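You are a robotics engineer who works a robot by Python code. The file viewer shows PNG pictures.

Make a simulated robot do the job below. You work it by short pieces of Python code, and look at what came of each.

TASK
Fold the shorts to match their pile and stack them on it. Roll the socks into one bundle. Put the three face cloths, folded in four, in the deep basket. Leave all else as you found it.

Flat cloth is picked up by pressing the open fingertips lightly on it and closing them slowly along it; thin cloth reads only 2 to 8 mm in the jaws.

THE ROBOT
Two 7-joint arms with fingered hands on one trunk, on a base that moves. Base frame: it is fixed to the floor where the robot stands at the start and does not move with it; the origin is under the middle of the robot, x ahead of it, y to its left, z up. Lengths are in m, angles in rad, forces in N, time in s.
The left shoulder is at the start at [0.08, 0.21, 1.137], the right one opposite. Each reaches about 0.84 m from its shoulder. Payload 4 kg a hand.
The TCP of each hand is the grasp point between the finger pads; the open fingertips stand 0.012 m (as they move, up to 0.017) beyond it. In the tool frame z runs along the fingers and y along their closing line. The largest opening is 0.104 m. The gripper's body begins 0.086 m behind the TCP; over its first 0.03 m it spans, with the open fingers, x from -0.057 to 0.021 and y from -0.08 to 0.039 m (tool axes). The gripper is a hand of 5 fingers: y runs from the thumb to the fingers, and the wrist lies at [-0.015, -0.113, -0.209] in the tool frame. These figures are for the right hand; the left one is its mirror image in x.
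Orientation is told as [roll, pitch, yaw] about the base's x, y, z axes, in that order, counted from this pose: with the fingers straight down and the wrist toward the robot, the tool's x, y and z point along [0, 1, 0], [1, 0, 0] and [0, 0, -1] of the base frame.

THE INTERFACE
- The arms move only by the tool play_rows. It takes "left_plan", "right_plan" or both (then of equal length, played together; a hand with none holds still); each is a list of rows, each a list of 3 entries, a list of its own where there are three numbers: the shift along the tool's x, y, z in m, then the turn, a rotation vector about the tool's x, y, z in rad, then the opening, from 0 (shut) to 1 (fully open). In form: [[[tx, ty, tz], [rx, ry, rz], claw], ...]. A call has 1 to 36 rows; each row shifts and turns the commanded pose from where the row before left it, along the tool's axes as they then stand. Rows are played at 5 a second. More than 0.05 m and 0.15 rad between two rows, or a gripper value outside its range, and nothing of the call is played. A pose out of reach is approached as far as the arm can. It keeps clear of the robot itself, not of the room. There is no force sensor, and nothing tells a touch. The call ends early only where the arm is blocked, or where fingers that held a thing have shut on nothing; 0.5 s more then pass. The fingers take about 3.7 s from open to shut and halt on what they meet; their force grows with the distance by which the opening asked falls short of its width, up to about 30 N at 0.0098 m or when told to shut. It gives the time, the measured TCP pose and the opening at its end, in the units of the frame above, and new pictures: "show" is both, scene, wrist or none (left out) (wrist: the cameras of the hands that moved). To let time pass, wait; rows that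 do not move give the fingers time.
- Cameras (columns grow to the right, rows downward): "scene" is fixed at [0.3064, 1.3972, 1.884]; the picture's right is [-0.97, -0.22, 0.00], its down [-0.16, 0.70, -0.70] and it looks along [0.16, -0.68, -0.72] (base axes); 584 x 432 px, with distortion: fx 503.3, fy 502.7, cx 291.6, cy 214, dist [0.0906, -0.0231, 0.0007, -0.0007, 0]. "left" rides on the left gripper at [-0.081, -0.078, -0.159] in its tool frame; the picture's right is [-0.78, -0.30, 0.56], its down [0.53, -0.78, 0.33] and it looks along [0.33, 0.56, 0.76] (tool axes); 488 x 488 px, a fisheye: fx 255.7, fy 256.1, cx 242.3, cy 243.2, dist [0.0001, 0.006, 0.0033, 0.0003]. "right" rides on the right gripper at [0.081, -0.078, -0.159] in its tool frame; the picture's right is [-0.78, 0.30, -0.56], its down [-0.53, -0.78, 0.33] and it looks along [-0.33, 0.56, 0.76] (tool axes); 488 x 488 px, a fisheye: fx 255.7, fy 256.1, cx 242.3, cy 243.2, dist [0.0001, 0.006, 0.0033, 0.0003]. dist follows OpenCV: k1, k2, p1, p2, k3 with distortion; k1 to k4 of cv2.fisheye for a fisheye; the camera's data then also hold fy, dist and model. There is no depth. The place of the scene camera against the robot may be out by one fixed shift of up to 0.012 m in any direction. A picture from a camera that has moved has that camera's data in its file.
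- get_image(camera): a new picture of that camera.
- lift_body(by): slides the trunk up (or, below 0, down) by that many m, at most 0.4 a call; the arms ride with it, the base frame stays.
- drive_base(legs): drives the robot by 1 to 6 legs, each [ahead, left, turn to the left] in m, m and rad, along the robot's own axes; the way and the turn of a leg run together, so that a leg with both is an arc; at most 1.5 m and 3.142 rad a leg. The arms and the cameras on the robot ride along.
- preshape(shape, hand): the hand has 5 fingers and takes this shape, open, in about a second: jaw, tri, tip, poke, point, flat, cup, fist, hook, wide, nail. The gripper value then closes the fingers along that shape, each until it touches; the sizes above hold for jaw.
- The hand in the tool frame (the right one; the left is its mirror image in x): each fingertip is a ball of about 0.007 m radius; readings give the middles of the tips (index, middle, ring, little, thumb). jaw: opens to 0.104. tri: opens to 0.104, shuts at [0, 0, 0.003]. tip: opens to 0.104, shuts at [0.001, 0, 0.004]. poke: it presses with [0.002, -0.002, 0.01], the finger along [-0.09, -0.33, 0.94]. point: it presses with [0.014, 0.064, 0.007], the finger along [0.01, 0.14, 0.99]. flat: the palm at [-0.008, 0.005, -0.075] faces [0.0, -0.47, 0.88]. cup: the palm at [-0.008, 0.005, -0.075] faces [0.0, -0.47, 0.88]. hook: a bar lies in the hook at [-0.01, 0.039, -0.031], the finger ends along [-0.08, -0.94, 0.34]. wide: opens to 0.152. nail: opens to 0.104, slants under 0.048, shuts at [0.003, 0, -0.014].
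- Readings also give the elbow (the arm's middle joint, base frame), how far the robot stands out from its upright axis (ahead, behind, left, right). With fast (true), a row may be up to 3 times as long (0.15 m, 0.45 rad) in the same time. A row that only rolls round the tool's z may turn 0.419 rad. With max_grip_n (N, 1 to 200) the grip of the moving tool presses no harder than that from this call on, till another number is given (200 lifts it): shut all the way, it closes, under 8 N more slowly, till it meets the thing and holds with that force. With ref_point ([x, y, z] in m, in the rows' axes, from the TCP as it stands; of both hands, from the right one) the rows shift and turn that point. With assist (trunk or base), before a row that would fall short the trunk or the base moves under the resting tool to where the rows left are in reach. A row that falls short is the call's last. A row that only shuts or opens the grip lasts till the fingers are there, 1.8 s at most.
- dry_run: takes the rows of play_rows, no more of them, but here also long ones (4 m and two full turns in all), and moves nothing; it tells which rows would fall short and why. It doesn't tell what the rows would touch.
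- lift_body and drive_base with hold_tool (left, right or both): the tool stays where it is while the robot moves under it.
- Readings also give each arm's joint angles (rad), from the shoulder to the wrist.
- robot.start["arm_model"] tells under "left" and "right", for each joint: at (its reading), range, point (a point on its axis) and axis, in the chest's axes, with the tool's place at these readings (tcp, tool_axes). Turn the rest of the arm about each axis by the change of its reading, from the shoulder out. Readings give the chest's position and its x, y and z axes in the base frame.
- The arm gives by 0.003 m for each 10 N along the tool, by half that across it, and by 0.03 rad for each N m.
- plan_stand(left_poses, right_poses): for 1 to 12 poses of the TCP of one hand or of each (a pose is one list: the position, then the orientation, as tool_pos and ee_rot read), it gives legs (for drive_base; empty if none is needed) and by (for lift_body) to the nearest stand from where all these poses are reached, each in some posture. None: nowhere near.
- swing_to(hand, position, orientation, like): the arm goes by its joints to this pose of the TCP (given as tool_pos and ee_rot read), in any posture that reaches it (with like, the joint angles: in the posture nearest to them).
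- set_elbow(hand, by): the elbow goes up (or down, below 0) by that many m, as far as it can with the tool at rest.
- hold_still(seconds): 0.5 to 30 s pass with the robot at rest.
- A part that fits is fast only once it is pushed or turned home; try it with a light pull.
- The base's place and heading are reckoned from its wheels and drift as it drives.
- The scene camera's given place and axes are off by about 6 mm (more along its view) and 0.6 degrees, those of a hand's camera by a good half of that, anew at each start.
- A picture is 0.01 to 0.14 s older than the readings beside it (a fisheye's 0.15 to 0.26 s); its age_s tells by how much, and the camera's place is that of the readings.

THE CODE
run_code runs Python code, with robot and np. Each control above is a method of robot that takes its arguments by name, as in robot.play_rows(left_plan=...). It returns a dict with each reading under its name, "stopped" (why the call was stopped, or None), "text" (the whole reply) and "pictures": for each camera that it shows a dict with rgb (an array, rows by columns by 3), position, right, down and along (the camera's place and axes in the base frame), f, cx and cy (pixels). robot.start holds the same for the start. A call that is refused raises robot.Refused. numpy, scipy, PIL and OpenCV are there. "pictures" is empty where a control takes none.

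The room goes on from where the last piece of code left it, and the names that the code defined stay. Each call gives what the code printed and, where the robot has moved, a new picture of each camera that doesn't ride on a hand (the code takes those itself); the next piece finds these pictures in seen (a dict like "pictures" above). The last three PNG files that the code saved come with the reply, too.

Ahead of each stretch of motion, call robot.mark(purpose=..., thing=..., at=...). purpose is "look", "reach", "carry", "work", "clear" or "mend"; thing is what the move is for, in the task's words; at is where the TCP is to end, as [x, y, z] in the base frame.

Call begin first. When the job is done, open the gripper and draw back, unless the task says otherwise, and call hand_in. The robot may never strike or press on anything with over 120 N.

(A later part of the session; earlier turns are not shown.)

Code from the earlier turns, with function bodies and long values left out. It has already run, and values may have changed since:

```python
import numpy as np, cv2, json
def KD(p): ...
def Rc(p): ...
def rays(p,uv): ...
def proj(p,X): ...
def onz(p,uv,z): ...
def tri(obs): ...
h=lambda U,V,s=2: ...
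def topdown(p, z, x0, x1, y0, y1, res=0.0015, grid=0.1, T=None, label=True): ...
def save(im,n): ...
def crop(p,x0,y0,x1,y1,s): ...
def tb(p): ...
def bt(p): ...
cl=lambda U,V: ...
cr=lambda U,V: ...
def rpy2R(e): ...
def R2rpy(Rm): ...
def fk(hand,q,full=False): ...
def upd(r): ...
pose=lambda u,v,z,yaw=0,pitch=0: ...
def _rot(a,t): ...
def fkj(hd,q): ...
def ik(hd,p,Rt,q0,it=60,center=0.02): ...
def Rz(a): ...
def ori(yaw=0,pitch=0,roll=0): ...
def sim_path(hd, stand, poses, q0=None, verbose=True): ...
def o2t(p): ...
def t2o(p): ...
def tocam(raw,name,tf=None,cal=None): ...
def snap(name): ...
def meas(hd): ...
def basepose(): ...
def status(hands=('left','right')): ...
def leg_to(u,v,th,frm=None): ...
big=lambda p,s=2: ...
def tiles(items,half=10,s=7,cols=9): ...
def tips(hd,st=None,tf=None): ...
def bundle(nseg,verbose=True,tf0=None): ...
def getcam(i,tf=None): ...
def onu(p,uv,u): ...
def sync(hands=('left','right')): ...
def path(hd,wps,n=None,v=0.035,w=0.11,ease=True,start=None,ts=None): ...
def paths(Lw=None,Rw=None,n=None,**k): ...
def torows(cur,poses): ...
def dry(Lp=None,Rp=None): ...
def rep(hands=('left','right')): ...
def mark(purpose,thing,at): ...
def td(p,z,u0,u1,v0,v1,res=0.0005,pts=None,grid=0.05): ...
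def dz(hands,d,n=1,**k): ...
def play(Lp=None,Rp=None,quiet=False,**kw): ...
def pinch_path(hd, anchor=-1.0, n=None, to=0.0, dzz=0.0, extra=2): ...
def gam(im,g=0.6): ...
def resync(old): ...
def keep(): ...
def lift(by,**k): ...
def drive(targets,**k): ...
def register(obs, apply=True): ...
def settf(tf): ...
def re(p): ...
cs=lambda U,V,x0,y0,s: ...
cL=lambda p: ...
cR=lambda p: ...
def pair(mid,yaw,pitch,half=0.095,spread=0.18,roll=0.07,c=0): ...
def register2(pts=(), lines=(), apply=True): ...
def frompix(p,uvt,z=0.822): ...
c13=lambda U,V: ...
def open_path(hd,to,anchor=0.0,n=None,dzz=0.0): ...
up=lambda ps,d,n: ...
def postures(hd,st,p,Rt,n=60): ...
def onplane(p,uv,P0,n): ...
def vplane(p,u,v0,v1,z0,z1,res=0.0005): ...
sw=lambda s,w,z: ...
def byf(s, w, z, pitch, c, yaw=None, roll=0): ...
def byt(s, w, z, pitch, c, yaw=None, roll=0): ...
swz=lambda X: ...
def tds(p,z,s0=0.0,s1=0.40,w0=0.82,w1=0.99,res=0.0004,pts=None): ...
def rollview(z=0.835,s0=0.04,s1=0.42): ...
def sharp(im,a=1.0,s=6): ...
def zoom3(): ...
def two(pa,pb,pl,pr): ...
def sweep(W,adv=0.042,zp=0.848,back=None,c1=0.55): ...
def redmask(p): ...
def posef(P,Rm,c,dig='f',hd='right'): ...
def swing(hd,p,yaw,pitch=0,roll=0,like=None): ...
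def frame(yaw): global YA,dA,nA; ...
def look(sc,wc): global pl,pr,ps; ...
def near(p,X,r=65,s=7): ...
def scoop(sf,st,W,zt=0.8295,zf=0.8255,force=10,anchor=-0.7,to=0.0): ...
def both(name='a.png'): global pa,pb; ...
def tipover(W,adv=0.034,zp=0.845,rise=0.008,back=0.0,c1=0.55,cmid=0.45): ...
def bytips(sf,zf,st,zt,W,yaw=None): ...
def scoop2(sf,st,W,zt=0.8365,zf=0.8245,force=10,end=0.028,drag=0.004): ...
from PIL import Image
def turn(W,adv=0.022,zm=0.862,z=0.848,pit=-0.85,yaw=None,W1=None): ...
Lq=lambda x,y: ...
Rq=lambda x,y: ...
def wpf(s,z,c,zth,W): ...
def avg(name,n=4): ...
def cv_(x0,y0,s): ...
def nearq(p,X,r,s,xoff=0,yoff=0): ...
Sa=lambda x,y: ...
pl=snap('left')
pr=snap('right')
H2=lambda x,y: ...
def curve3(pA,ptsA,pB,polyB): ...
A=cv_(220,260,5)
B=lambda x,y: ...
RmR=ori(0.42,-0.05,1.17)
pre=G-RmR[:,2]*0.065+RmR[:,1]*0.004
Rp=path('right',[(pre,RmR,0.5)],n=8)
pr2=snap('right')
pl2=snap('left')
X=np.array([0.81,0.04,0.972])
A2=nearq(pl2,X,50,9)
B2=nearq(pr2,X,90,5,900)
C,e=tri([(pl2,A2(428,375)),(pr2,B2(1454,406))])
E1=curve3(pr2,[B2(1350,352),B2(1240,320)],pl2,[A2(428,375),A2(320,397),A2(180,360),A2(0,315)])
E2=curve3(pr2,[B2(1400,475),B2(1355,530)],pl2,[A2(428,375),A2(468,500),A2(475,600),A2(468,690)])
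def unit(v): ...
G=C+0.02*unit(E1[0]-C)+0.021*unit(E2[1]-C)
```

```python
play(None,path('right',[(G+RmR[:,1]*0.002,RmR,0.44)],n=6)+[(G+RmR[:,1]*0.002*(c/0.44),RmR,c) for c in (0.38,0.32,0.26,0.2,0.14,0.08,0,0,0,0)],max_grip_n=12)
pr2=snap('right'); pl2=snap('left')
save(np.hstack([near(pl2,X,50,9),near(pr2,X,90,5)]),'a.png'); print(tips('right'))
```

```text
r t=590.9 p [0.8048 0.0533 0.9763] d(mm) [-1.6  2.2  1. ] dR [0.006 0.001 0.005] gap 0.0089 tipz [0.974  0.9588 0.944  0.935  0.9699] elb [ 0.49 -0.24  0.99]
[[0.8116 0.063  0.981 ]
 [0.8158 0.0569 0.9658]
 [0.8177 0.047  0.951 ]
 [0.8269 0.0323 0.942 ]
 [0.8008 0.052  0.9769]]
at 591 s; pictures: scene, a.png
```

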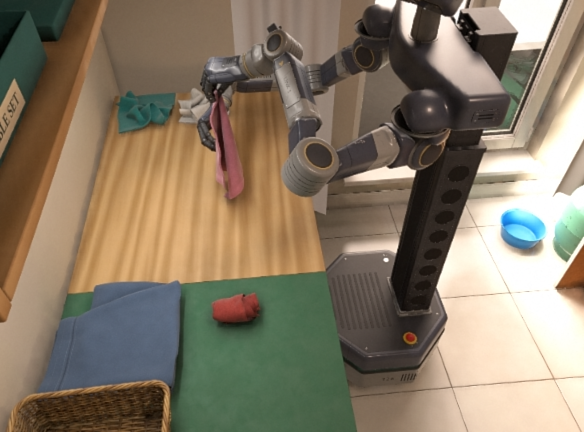

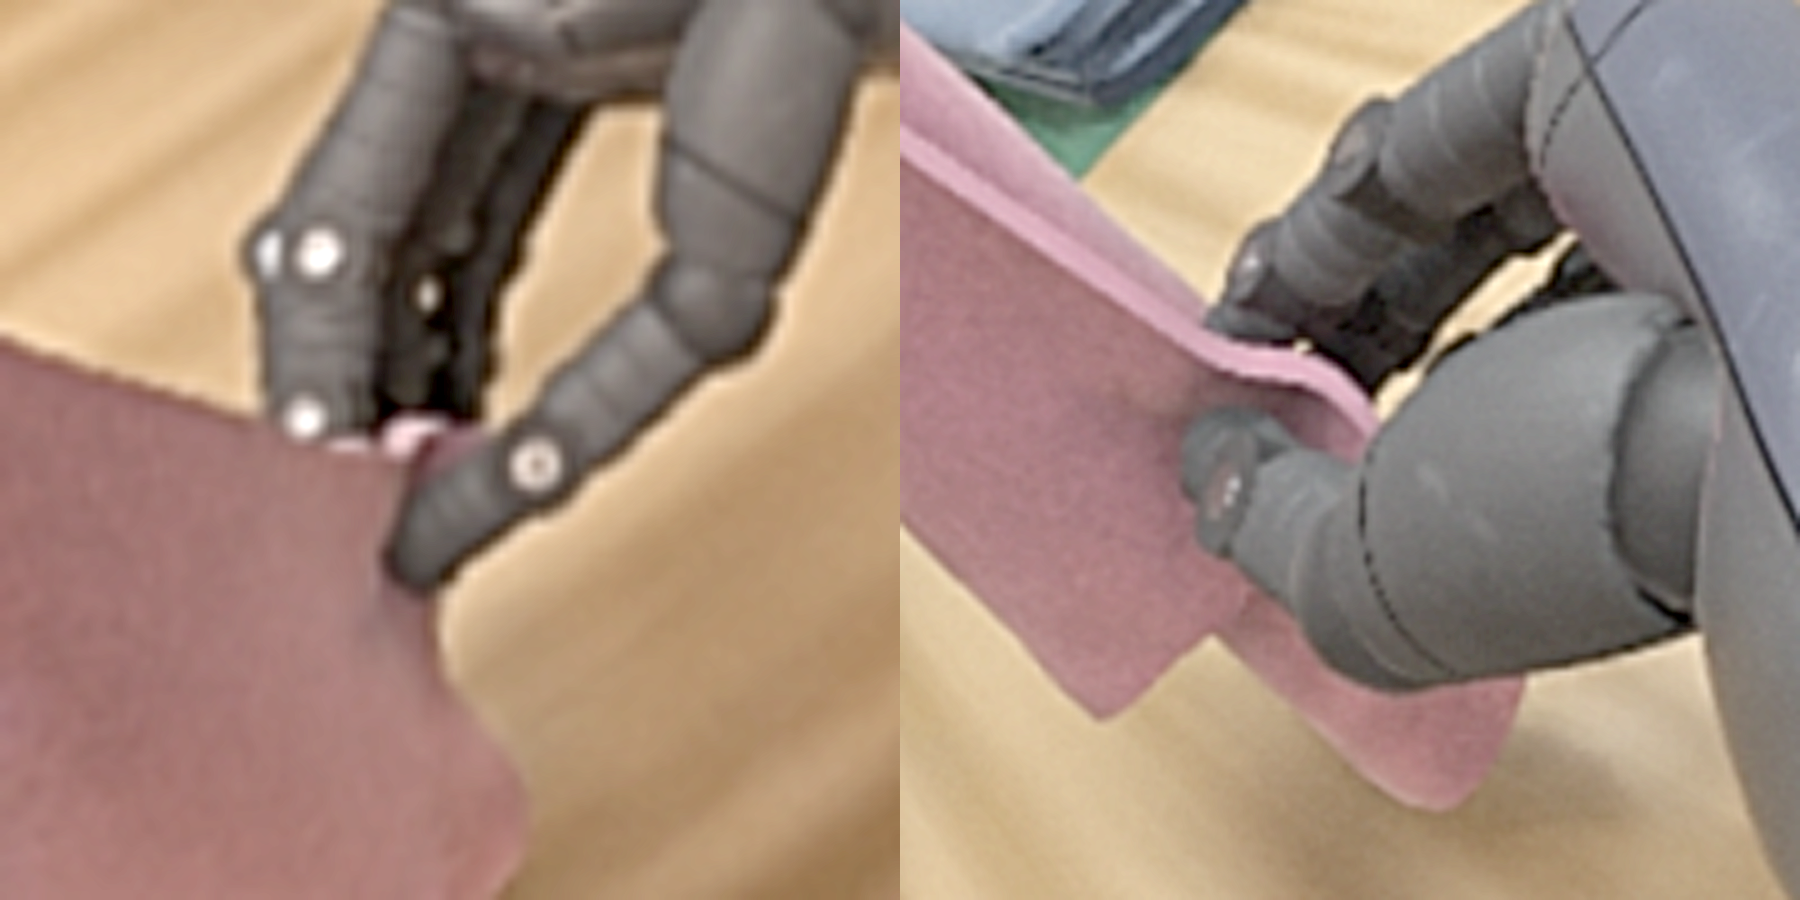

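```python
mark('work','pink face cloth',(0.90,0.12,1.11))
Lg,Rg=pair((0.90,0.12,1.11),0,-0.2,half=0.110,spread=0.15,roll=0.10)
Lp,Rp=paths([((0.85,0.195,1.165),ori(-0.18,-0.28,-0.15),0),Lg],[((0.85,0.015,1.055),ori(0.28,-0.12,0.62),0),Rg],n=14,ts=[0.5,1])
print(np.round([np.linalg.norm(a[0]-b[0]) for a,b in zip(Lp,Rp)],3))
if dry(Lp,Rp): play(Lp,Rp); status()
ps=snap('scene'); pl=snap('left'); pr=snap('right')
Image.fromarray(np.hstack([pl['rgb'],pr['rgb']])).resize((1952,976),Image.LANCZOS).save('b.png')
save(near(ps,(0.88,0.12,0.98),80,6),'a.png')
```

```text
[0.224 0.22  0.215 0.212 0.211 0.211 0.211 0.211 0.212 0.213 0.216 0.218 0.22  0.22 ]
DRY: every row is in reach
l t=595.0 p [0.8986 0.2305 1.1116] d(mm) [-1.4  0.5  1.6] dR [-0.001 -0.006  0.005] gap 0.0 tipz [1.1018 1.0989 1.1015 1.1136 1.0986] elb [0.59 0.53 1.2 ]
r t=595.0 p [0.8983 0.0122 1.1114] d(mm) [-1.7  2.2  1.4] dR [-0.    -0.004  0.007] gap 0.0056 tipz [1.1032 1.1028 1.1028 1.1133 1.1034] elb [ 0.57 -0.27  1.21]
t 595.0 stopped None base [ 0.2719  0.1448 -0.0018  1.1834]
  left [0.8986 0.2305 1.1116] rpy [-0.1   -0.206 -0.145] gap 0.0 elbow [0.59 0.53 1.2 ] q [ 0.56  1.66 -1.27  1.47  1.08 -1.2   0.84]
  right [0.8983 0.0122 1.1114] rpy [ 0.099 -0.204  0.157] gap 0.0056 elbow [ 0.57 -0.27  1.21] q [ 0.7   1.67 -1.28  1.48  1.19 -1.13  0.72]
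at 595 s; pictures: scene, b.png, a.png
```

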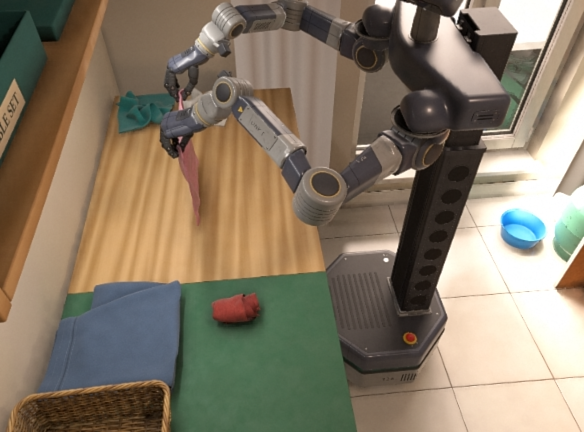

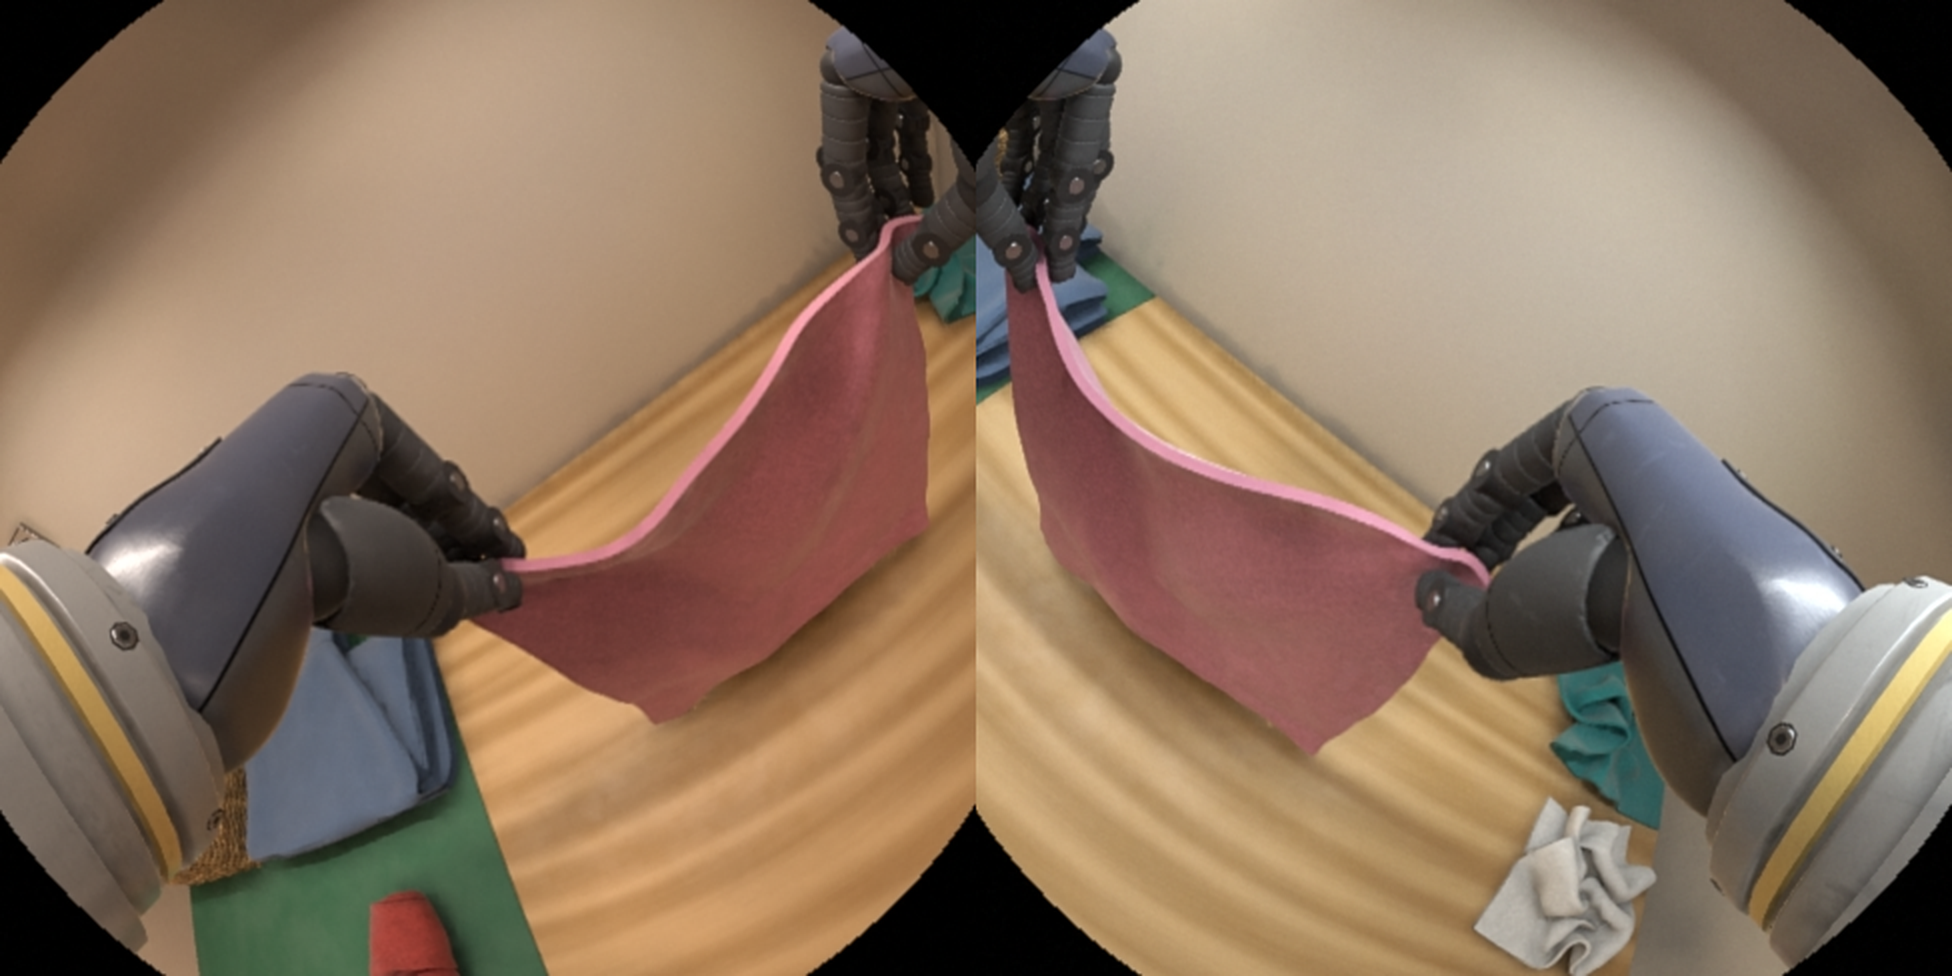

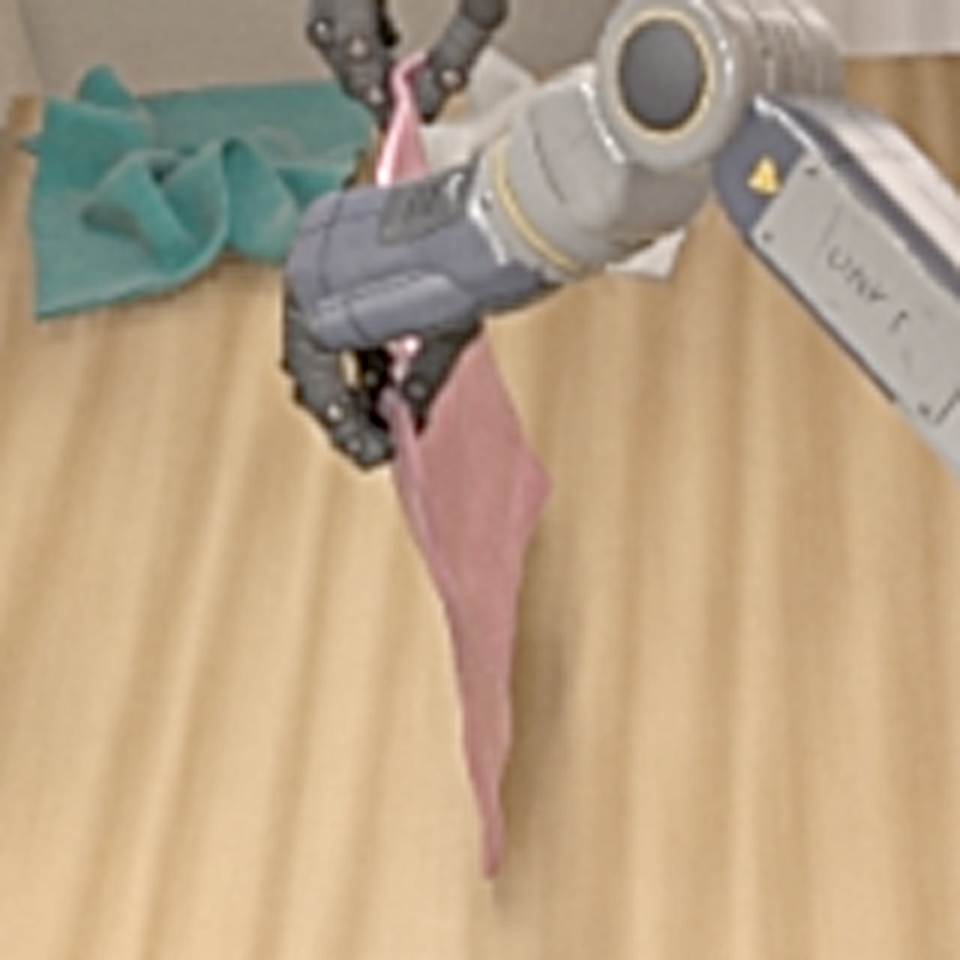

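```python
S6=nearq(ps,(0.88,0.12,0.98),80,6)
print(tri([(pl,H2(928,525)),(pr,H2(337,757))]), tri([(pl,H2(657,724)),(pr,H2(66,525))]), tri([(pl,H2(657,724)),(ps,S6(492,880))]),tri([(pr,H2(337,757)),(ps,S6(552,485))]))
E=curve3(pl,[H2(560,566),H2(620,548),H2(670,497),H2(750,400),H2(800,320),H2(860,270)],pr,[H2(65,265),H2(80,310),H2(100,365),H2(150,425),H2(220,465),H2(320,495),H2(400,525),H2(460,552)])
pts=np.vstack([meas('left')[0],E,meas('right')[0]]); print(np.linalg.norm(np.diff(pts,axis=0),axis=1).sum())
```

```text
(array([ 0.8784, -0.0337,  0.8463]), [0.0018, 0.0018]) (array([0.8799, 0.2383, 0.8838]), [0.0025, 0.0025]) (array([0.8904, 0.2436, 0.8455]), [0.0027, 0.0027]) (array([ 0.872 , -0.0305,  0.8574]), [0.0054, 0.0054])
[0.8912 0.21   1.0982] 0.0 19
[0.8823 0.1874 1.0982] 0.0003 34
[0.8637 0.1664 1.1319] 0.0001 28
[0.9674 0.0698 1.013 ] 0.0 152
[0.8339 0.1349 1.1907] 0.0016 0
[0.9163 0.0176 1.1003] 0.0003 199
0.7015940526625
at 595 s; pictures: none, as the robot has not moved
```

```python
def two(wps,n,ts=None,ease=True,vc=0.12,half=0.117,spread=0.15,roll=0.08,c=0):
    Lw=[];Rw=[]
    for w in wps:
        a,b=pair((w[0],w[3] if len(w)>3 else vc,w[1]),w[4] if len(w)>4 else 0,w[2],half=half,spread=spread,roll=roll,c=c); Lw.append(a); Rw.append(b)
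    return paths(Lw,Rw,n=n,ts=ts,ease=ease)
mark('work','pink face cloth',(0.745,0.12,0.93))
Lp,Rp=two([(0.895,1.092,-0.2),(0.862,1.070,-0.25),(0.745,0.932,-0.2)],n=16,ts=[0.17,0.36,1])
if dry(Lp,Rp): play(Lp,Rp)
def views(z=0.823,u0=0.66,u1=1.0,v0=-0.08,v1=0.32,res=0.0005):
    global ps,pl,pr
    ps=snap('scene'); pl=snap('left'); pr=snap('right')
    Image.fromarray(np.hstack([pl['rgb'],pr['rgb']])).resize((1952,976),Image.LANCZOS).save('b.png')
    save(np.hstack([gam(td(p,z,u0,u1,v0,v1,res=res),0.8) for p in (pl,pr)]),'a.png')
views(); save(near(ps,(0.80,0.12,0.86),70,7),'c.png')
```

```text
DRY: every row is in reach
l t=599.1 p [0.7442 0.2372 0.9332] d(mm) [-0.8  0.2  1.2] dR [ 0.005 -0.002  0.002] gap 0.0 tipz [0.9233 0.9207 0.9238 0.9362 0.9203] elb [0.53 0.58 1.1 ]
r t=599.1 p [0.7432 0.0061 0.9326] d(mm) [-1.8  3.1  0.6] dR [ 0.004 -0.001  0.002] gap 0.0056 tipz [0.9243 0.9241 0.9244 0.9352 0.9246] elb [ 0.47 -0.32  1.1 ]
at 599 s; pictures: scene, b.png, a.png, c.png
```

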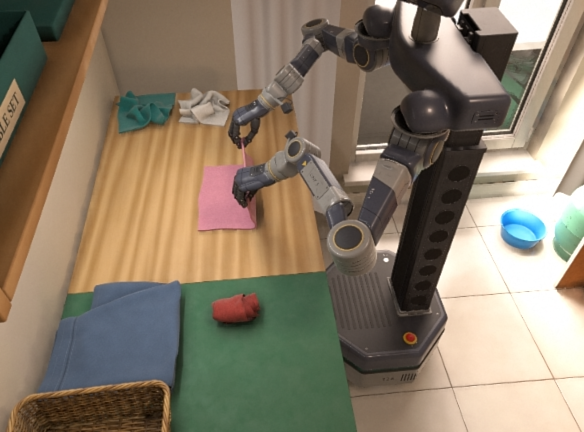

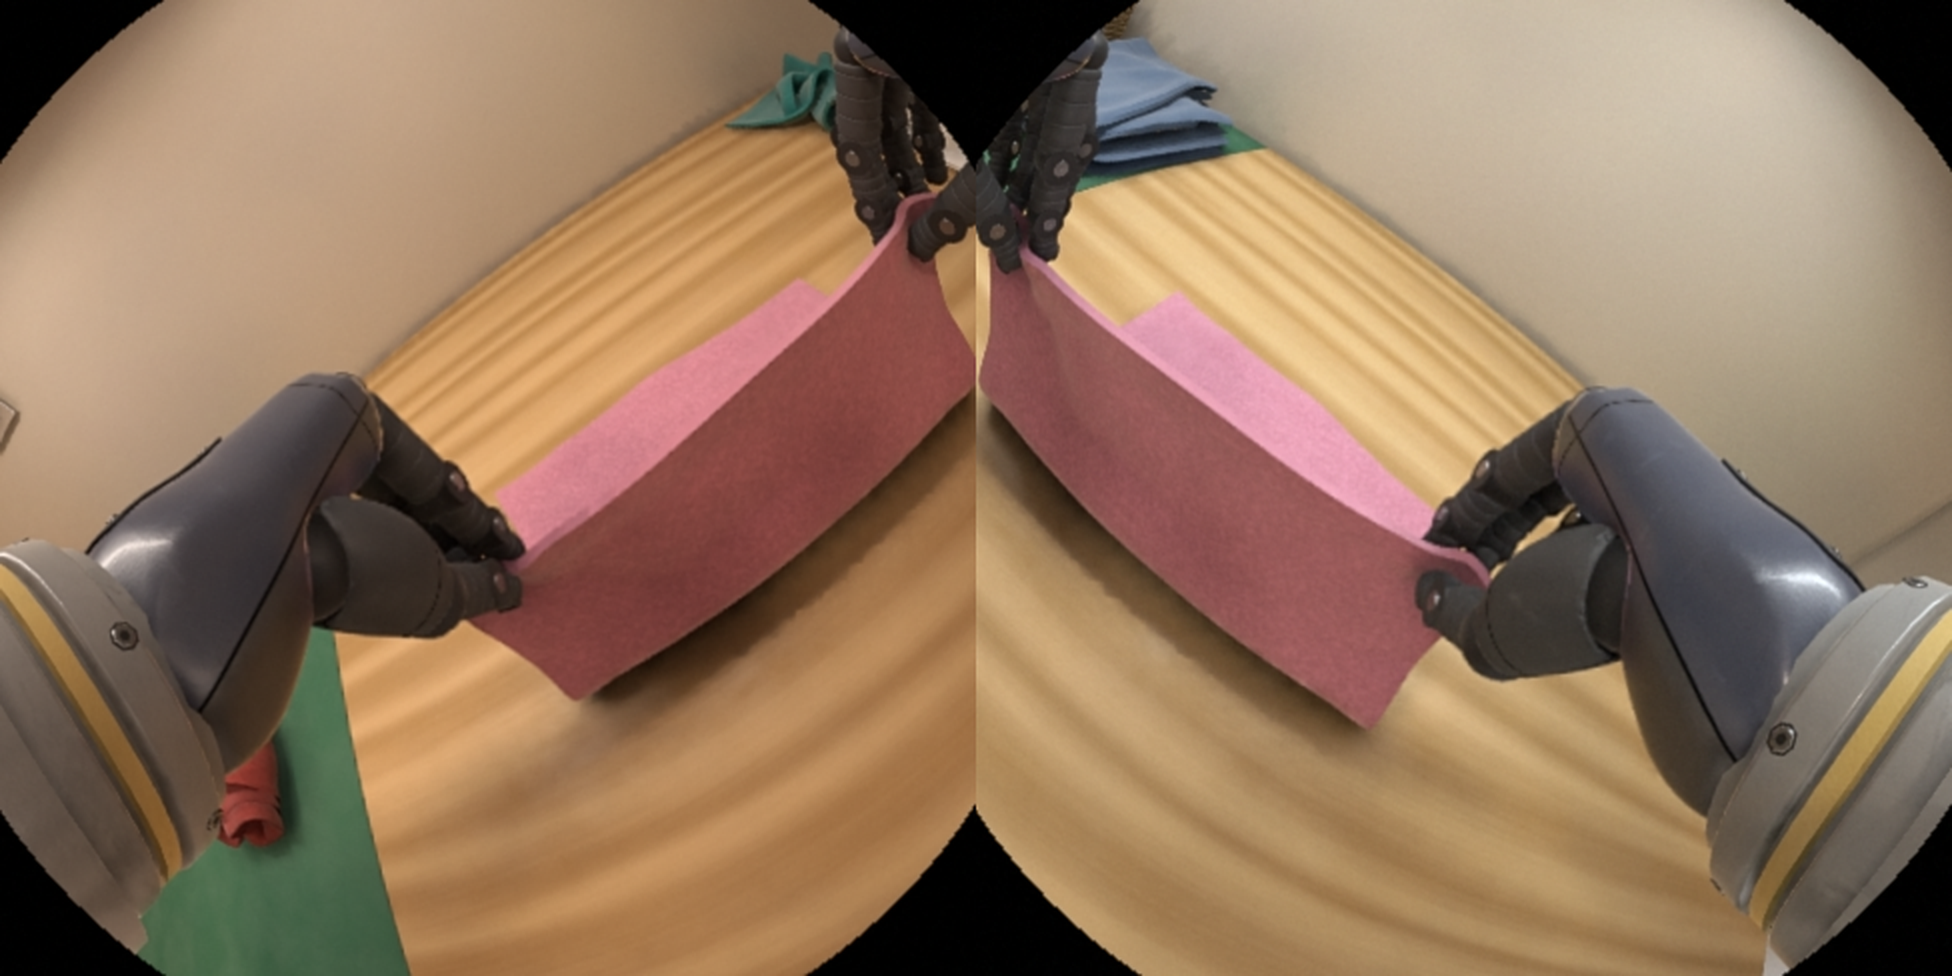

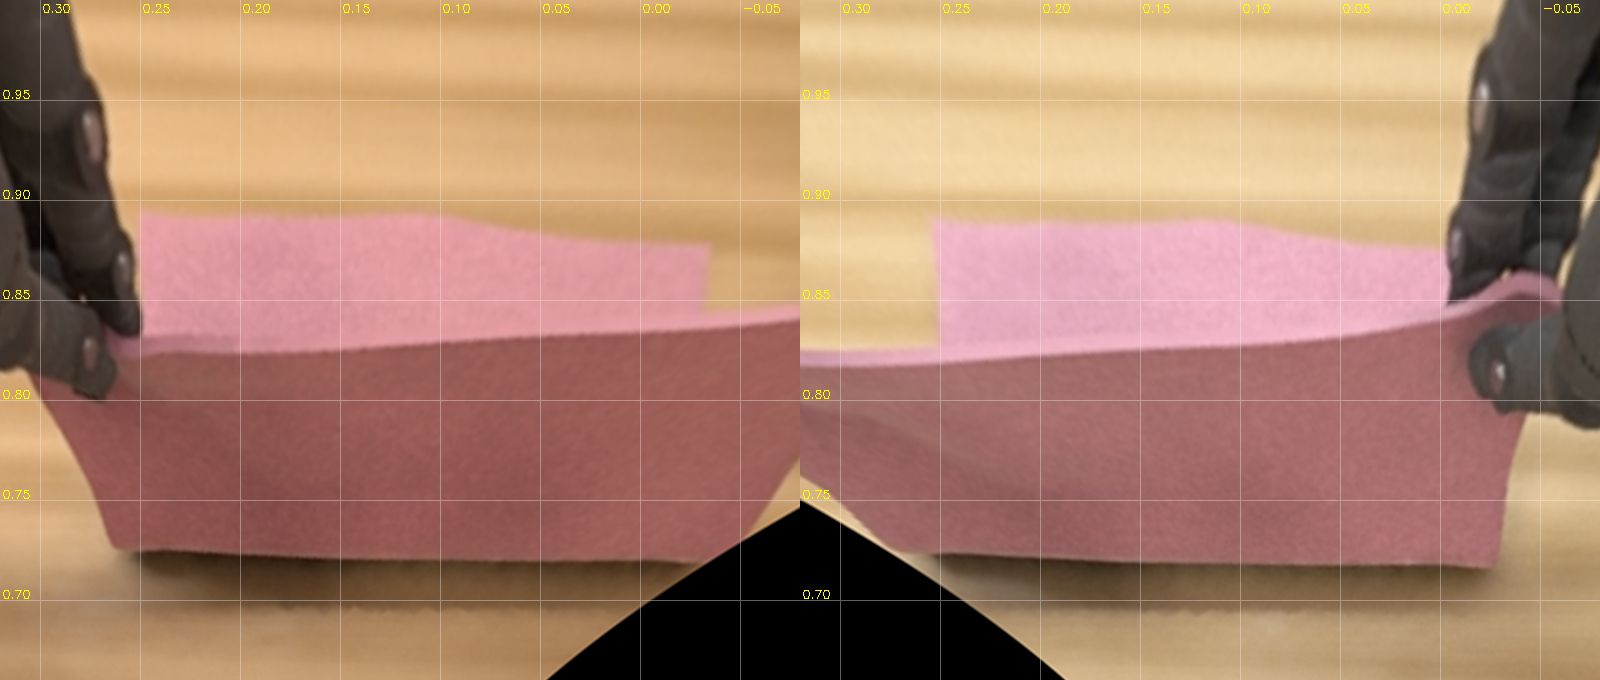

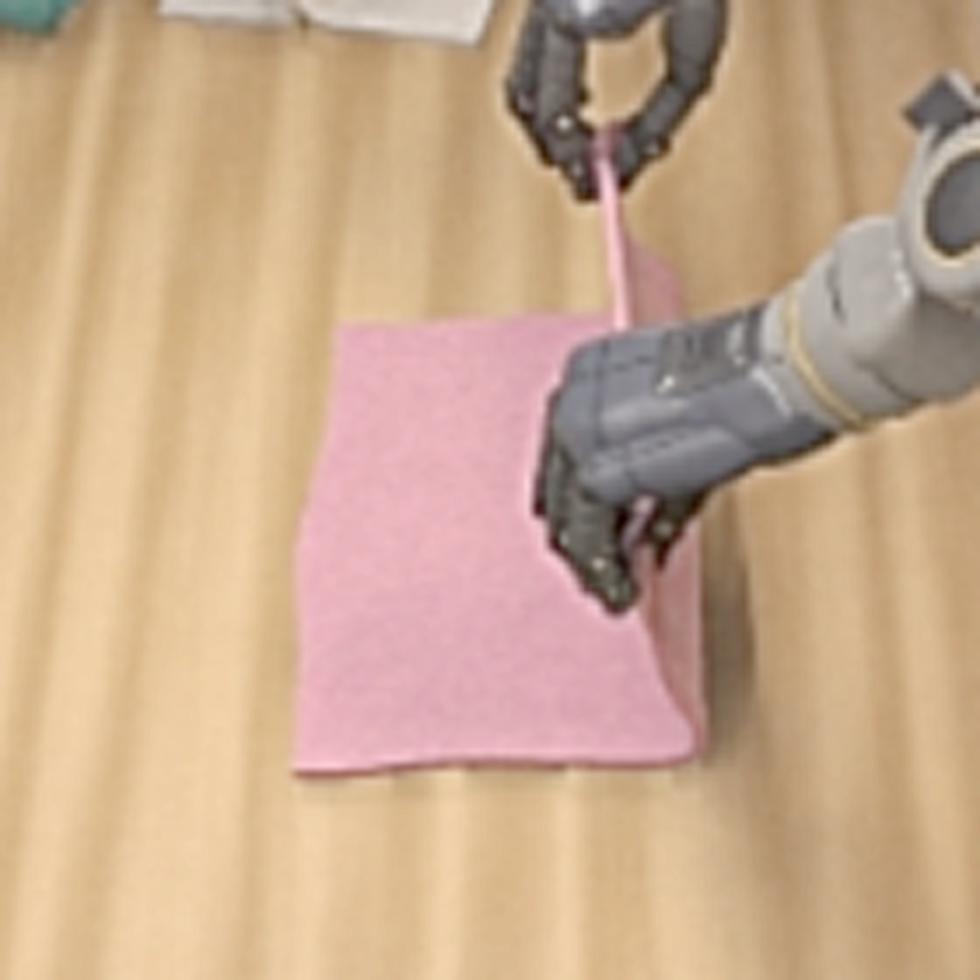

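```python
mark('work','pink face cloth',(0.862,0.114,0.845))
Lp,Rp=two([(0.79,0.917,0.0,0.118,-0.03),(0.832,0.887,0.18,0.115,-0.07),(0.857,0.853,0.28,0.114,-0.09)],n=12,ts=[0.36,0.7,1],half=0.118,roll=0.05)
if dry(Lp,Rp): play(Lp,Rp)
views(); save(near(ps,(0.82,0.12,0.85),70,7),'c.png')
```

```text
DRY: every row is in reach
l t=602.2 p [0.8664 0.2314 0.855 ] d(mm) [-1.2 -0.1  2. ] dR [-0.003 -0.002  0.005] gap 0.0 tipz [0.8422 0.841  0.8467 0.8584 0.8455] elb [0.61 0.49 1.11]
r t=602.2 p [ 0.8442 -0.0002  0.8539] d(mm) [-2.2  3.4  0.9] dR [0.002 0.001 0.006] gap 0.0053 tipz [0.8412 0.8403 0.8443 0.8542 0.8474] elb [ 0.58 -0.24  1.12]
at 602 s; pictures: scene, b.png, a.png, c.png
```

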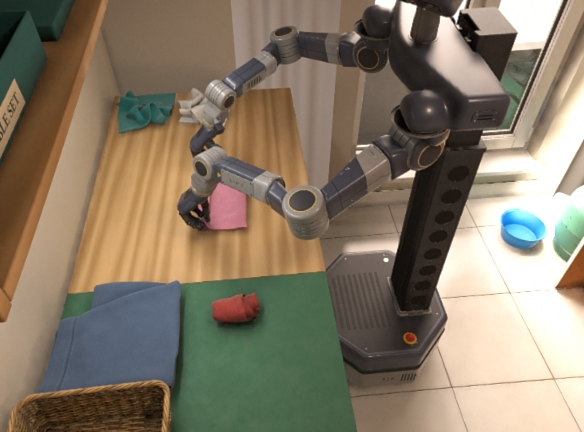

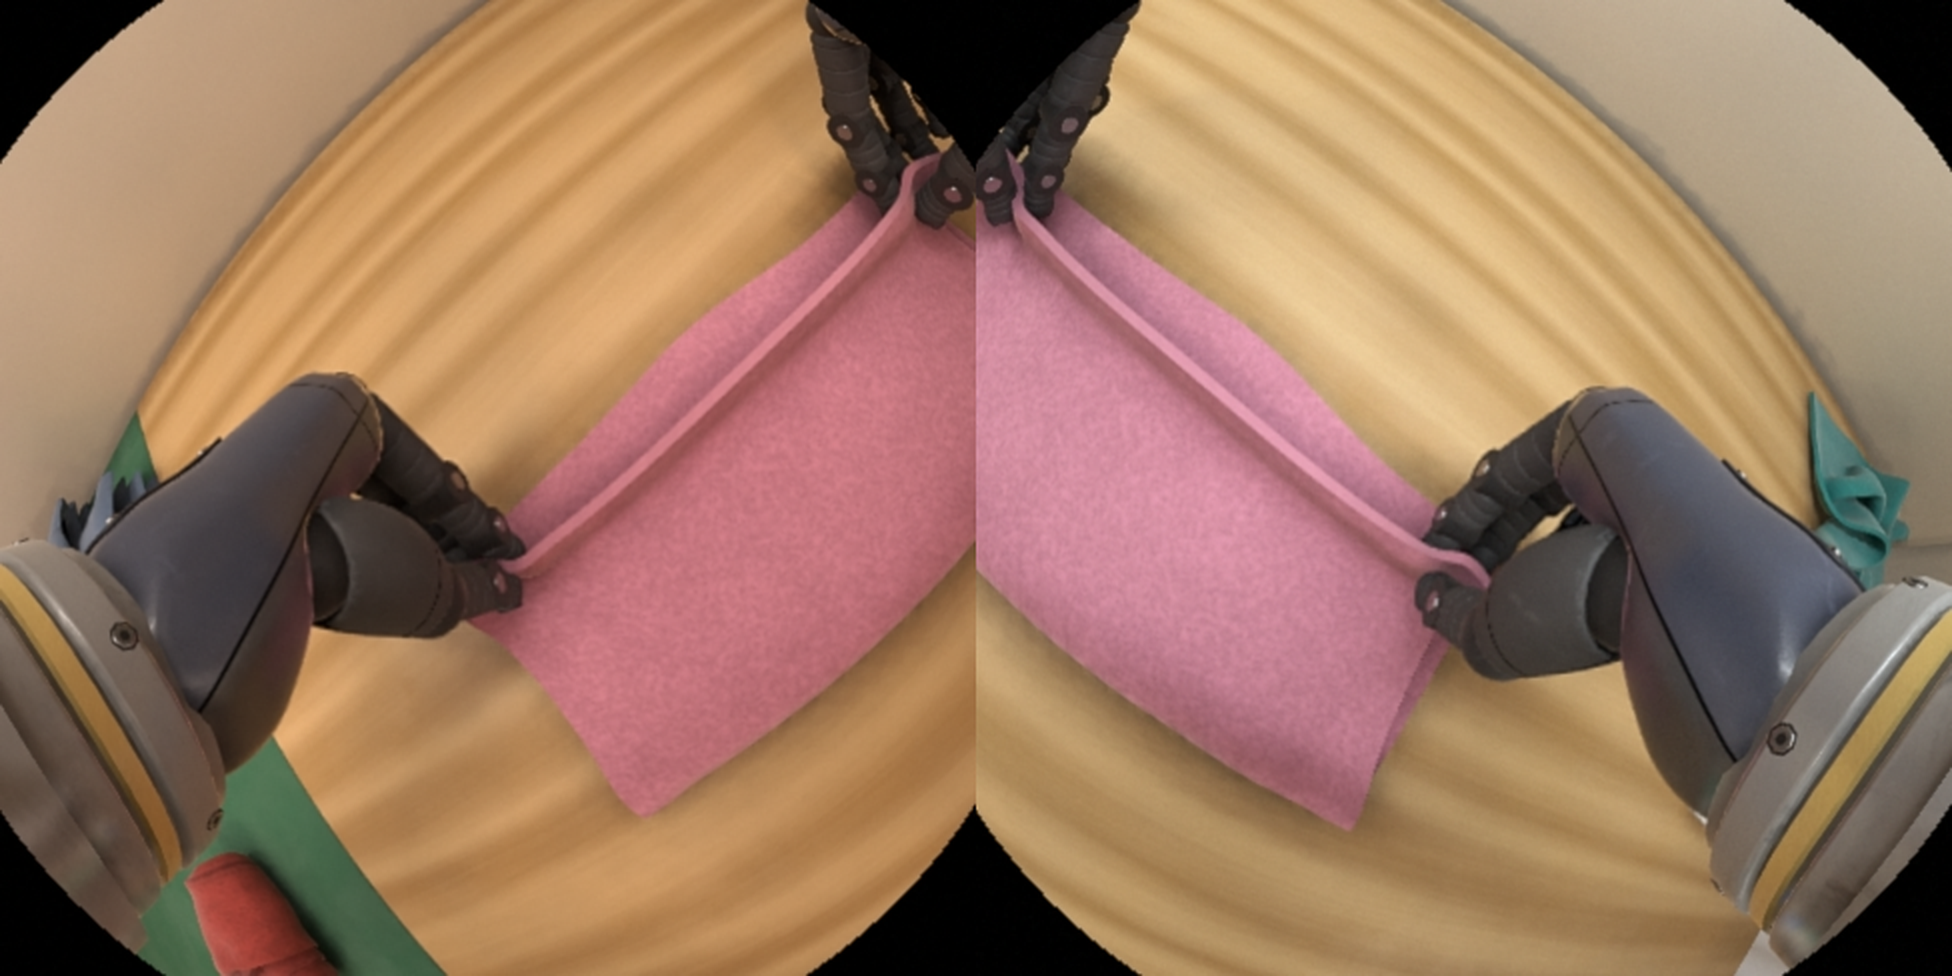

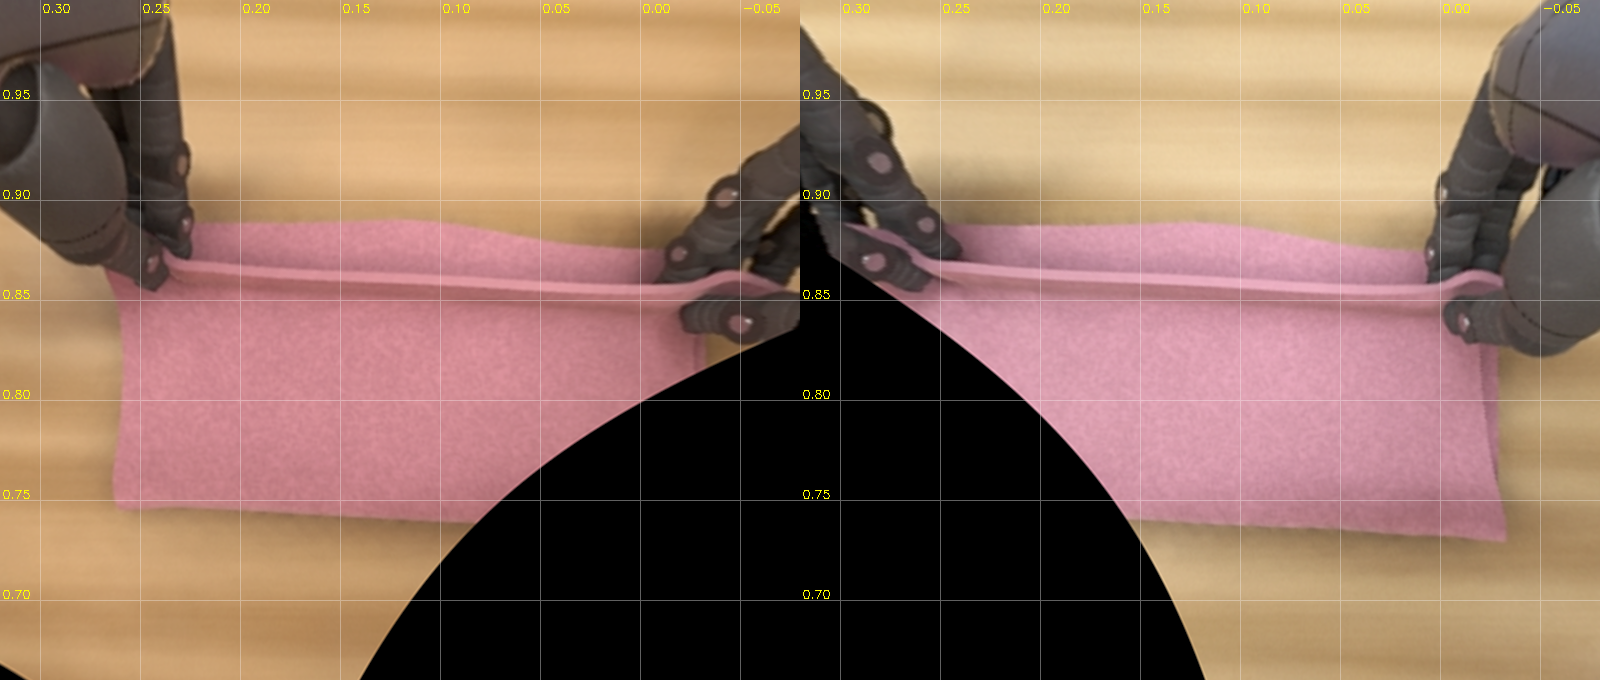

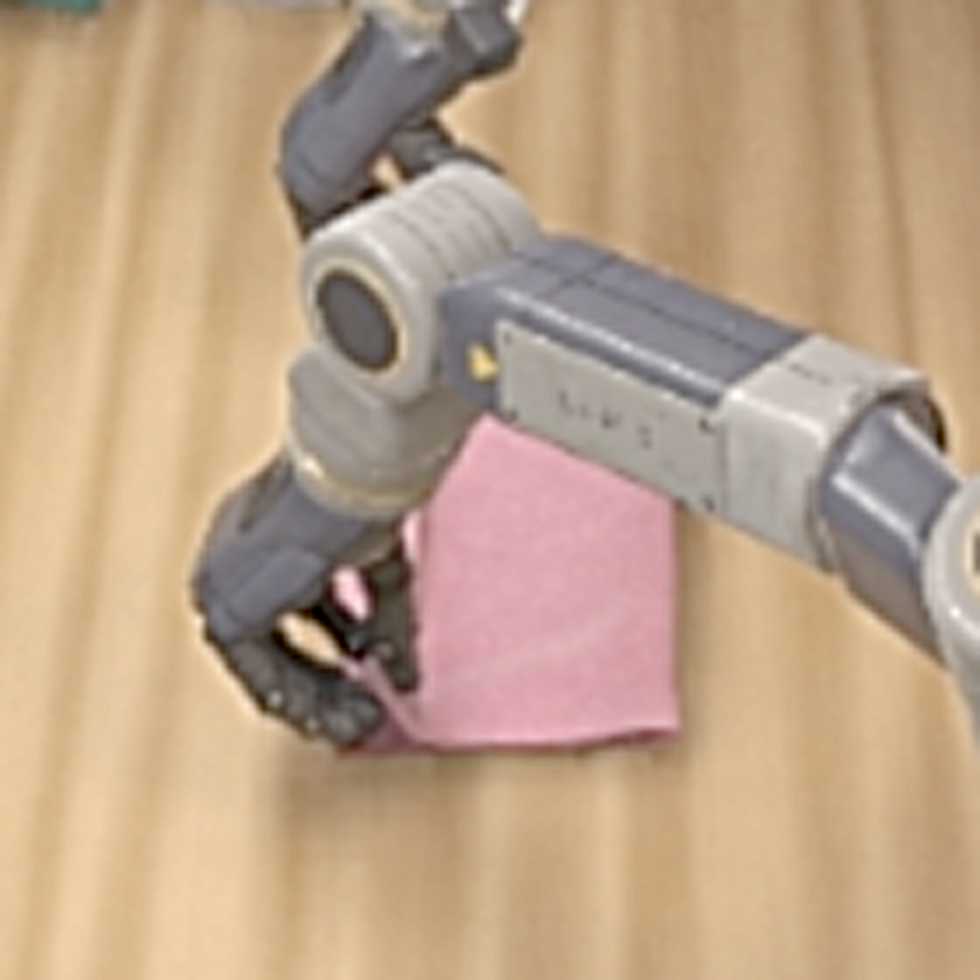

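```python
def laydown(Pl,Pr,yawm,n1=4):
    out={}
    for hd,P,sg in(('left',Pl,1),('right',Pr,-1)):
        R1=ori(yawm-sg*0.15,0.26,-sg*0.04); R2=ori(yawm-sg*0.15,-0.03,-sg*0.04)
        a=(np.array(P,float),R1,0.0); T=a[0]+R1@np.array([0,-0.011,0.003])
        seq=path(hd,[a],n=n1)
        seq+=path(hd,[posef(T+[0,0,0.001],ori(yawm-sg*0.15,0.08,-sg*0.04),0.2,'t',hd),posef(T+[0,0,0.001],R2,0.40,'t',hd)],n=9,start=a,ease=False,ts=[0.5,1])
        b=seq[-1]; seq+=path(hd,[(b[0]+[0.002,0,0.03],R2,0.45)],n=4,start=b,ease=False)
        out[hd]=seq
    return out['left'],out['right']
Lp,Rp=laydown((0.874,0.226,0.838),(0.853,-0.009,0.838),-0.08)
mark('work','pink face cloth',(0.874,0.226,0.838))
if dry(Lp,Rp): play(Lp,Rp)
views(z=0.826); save(near(ps,(0.82,0.12,0.85),70,7),'c.png')
```

```text
DRY: every row is in reach
l t=606.0 p [0.8915 0.2224 0.8756] d(mm) [-1.3  0.3  2.8] dR [ 0.004 -0.006  0.003] gap 0.0459 tipz [0.8655 0.8653 0.8687 0.8801 0.8645] elb [0.6  0.51 1.11]
r t=606.0 p [ 0.8698 -0.0049  0.8738] d(mm) [-2.5  2.9  1. ] dR [ 0.004 -0.001  0.005] gap 0.0455 tipz [0.8628 0.8636 0.8663 0.8787 0.8634] elb [ 0.56 -0.27  1.11]
at 606 s; pictures: scene, b.png, a.png, c.png
```

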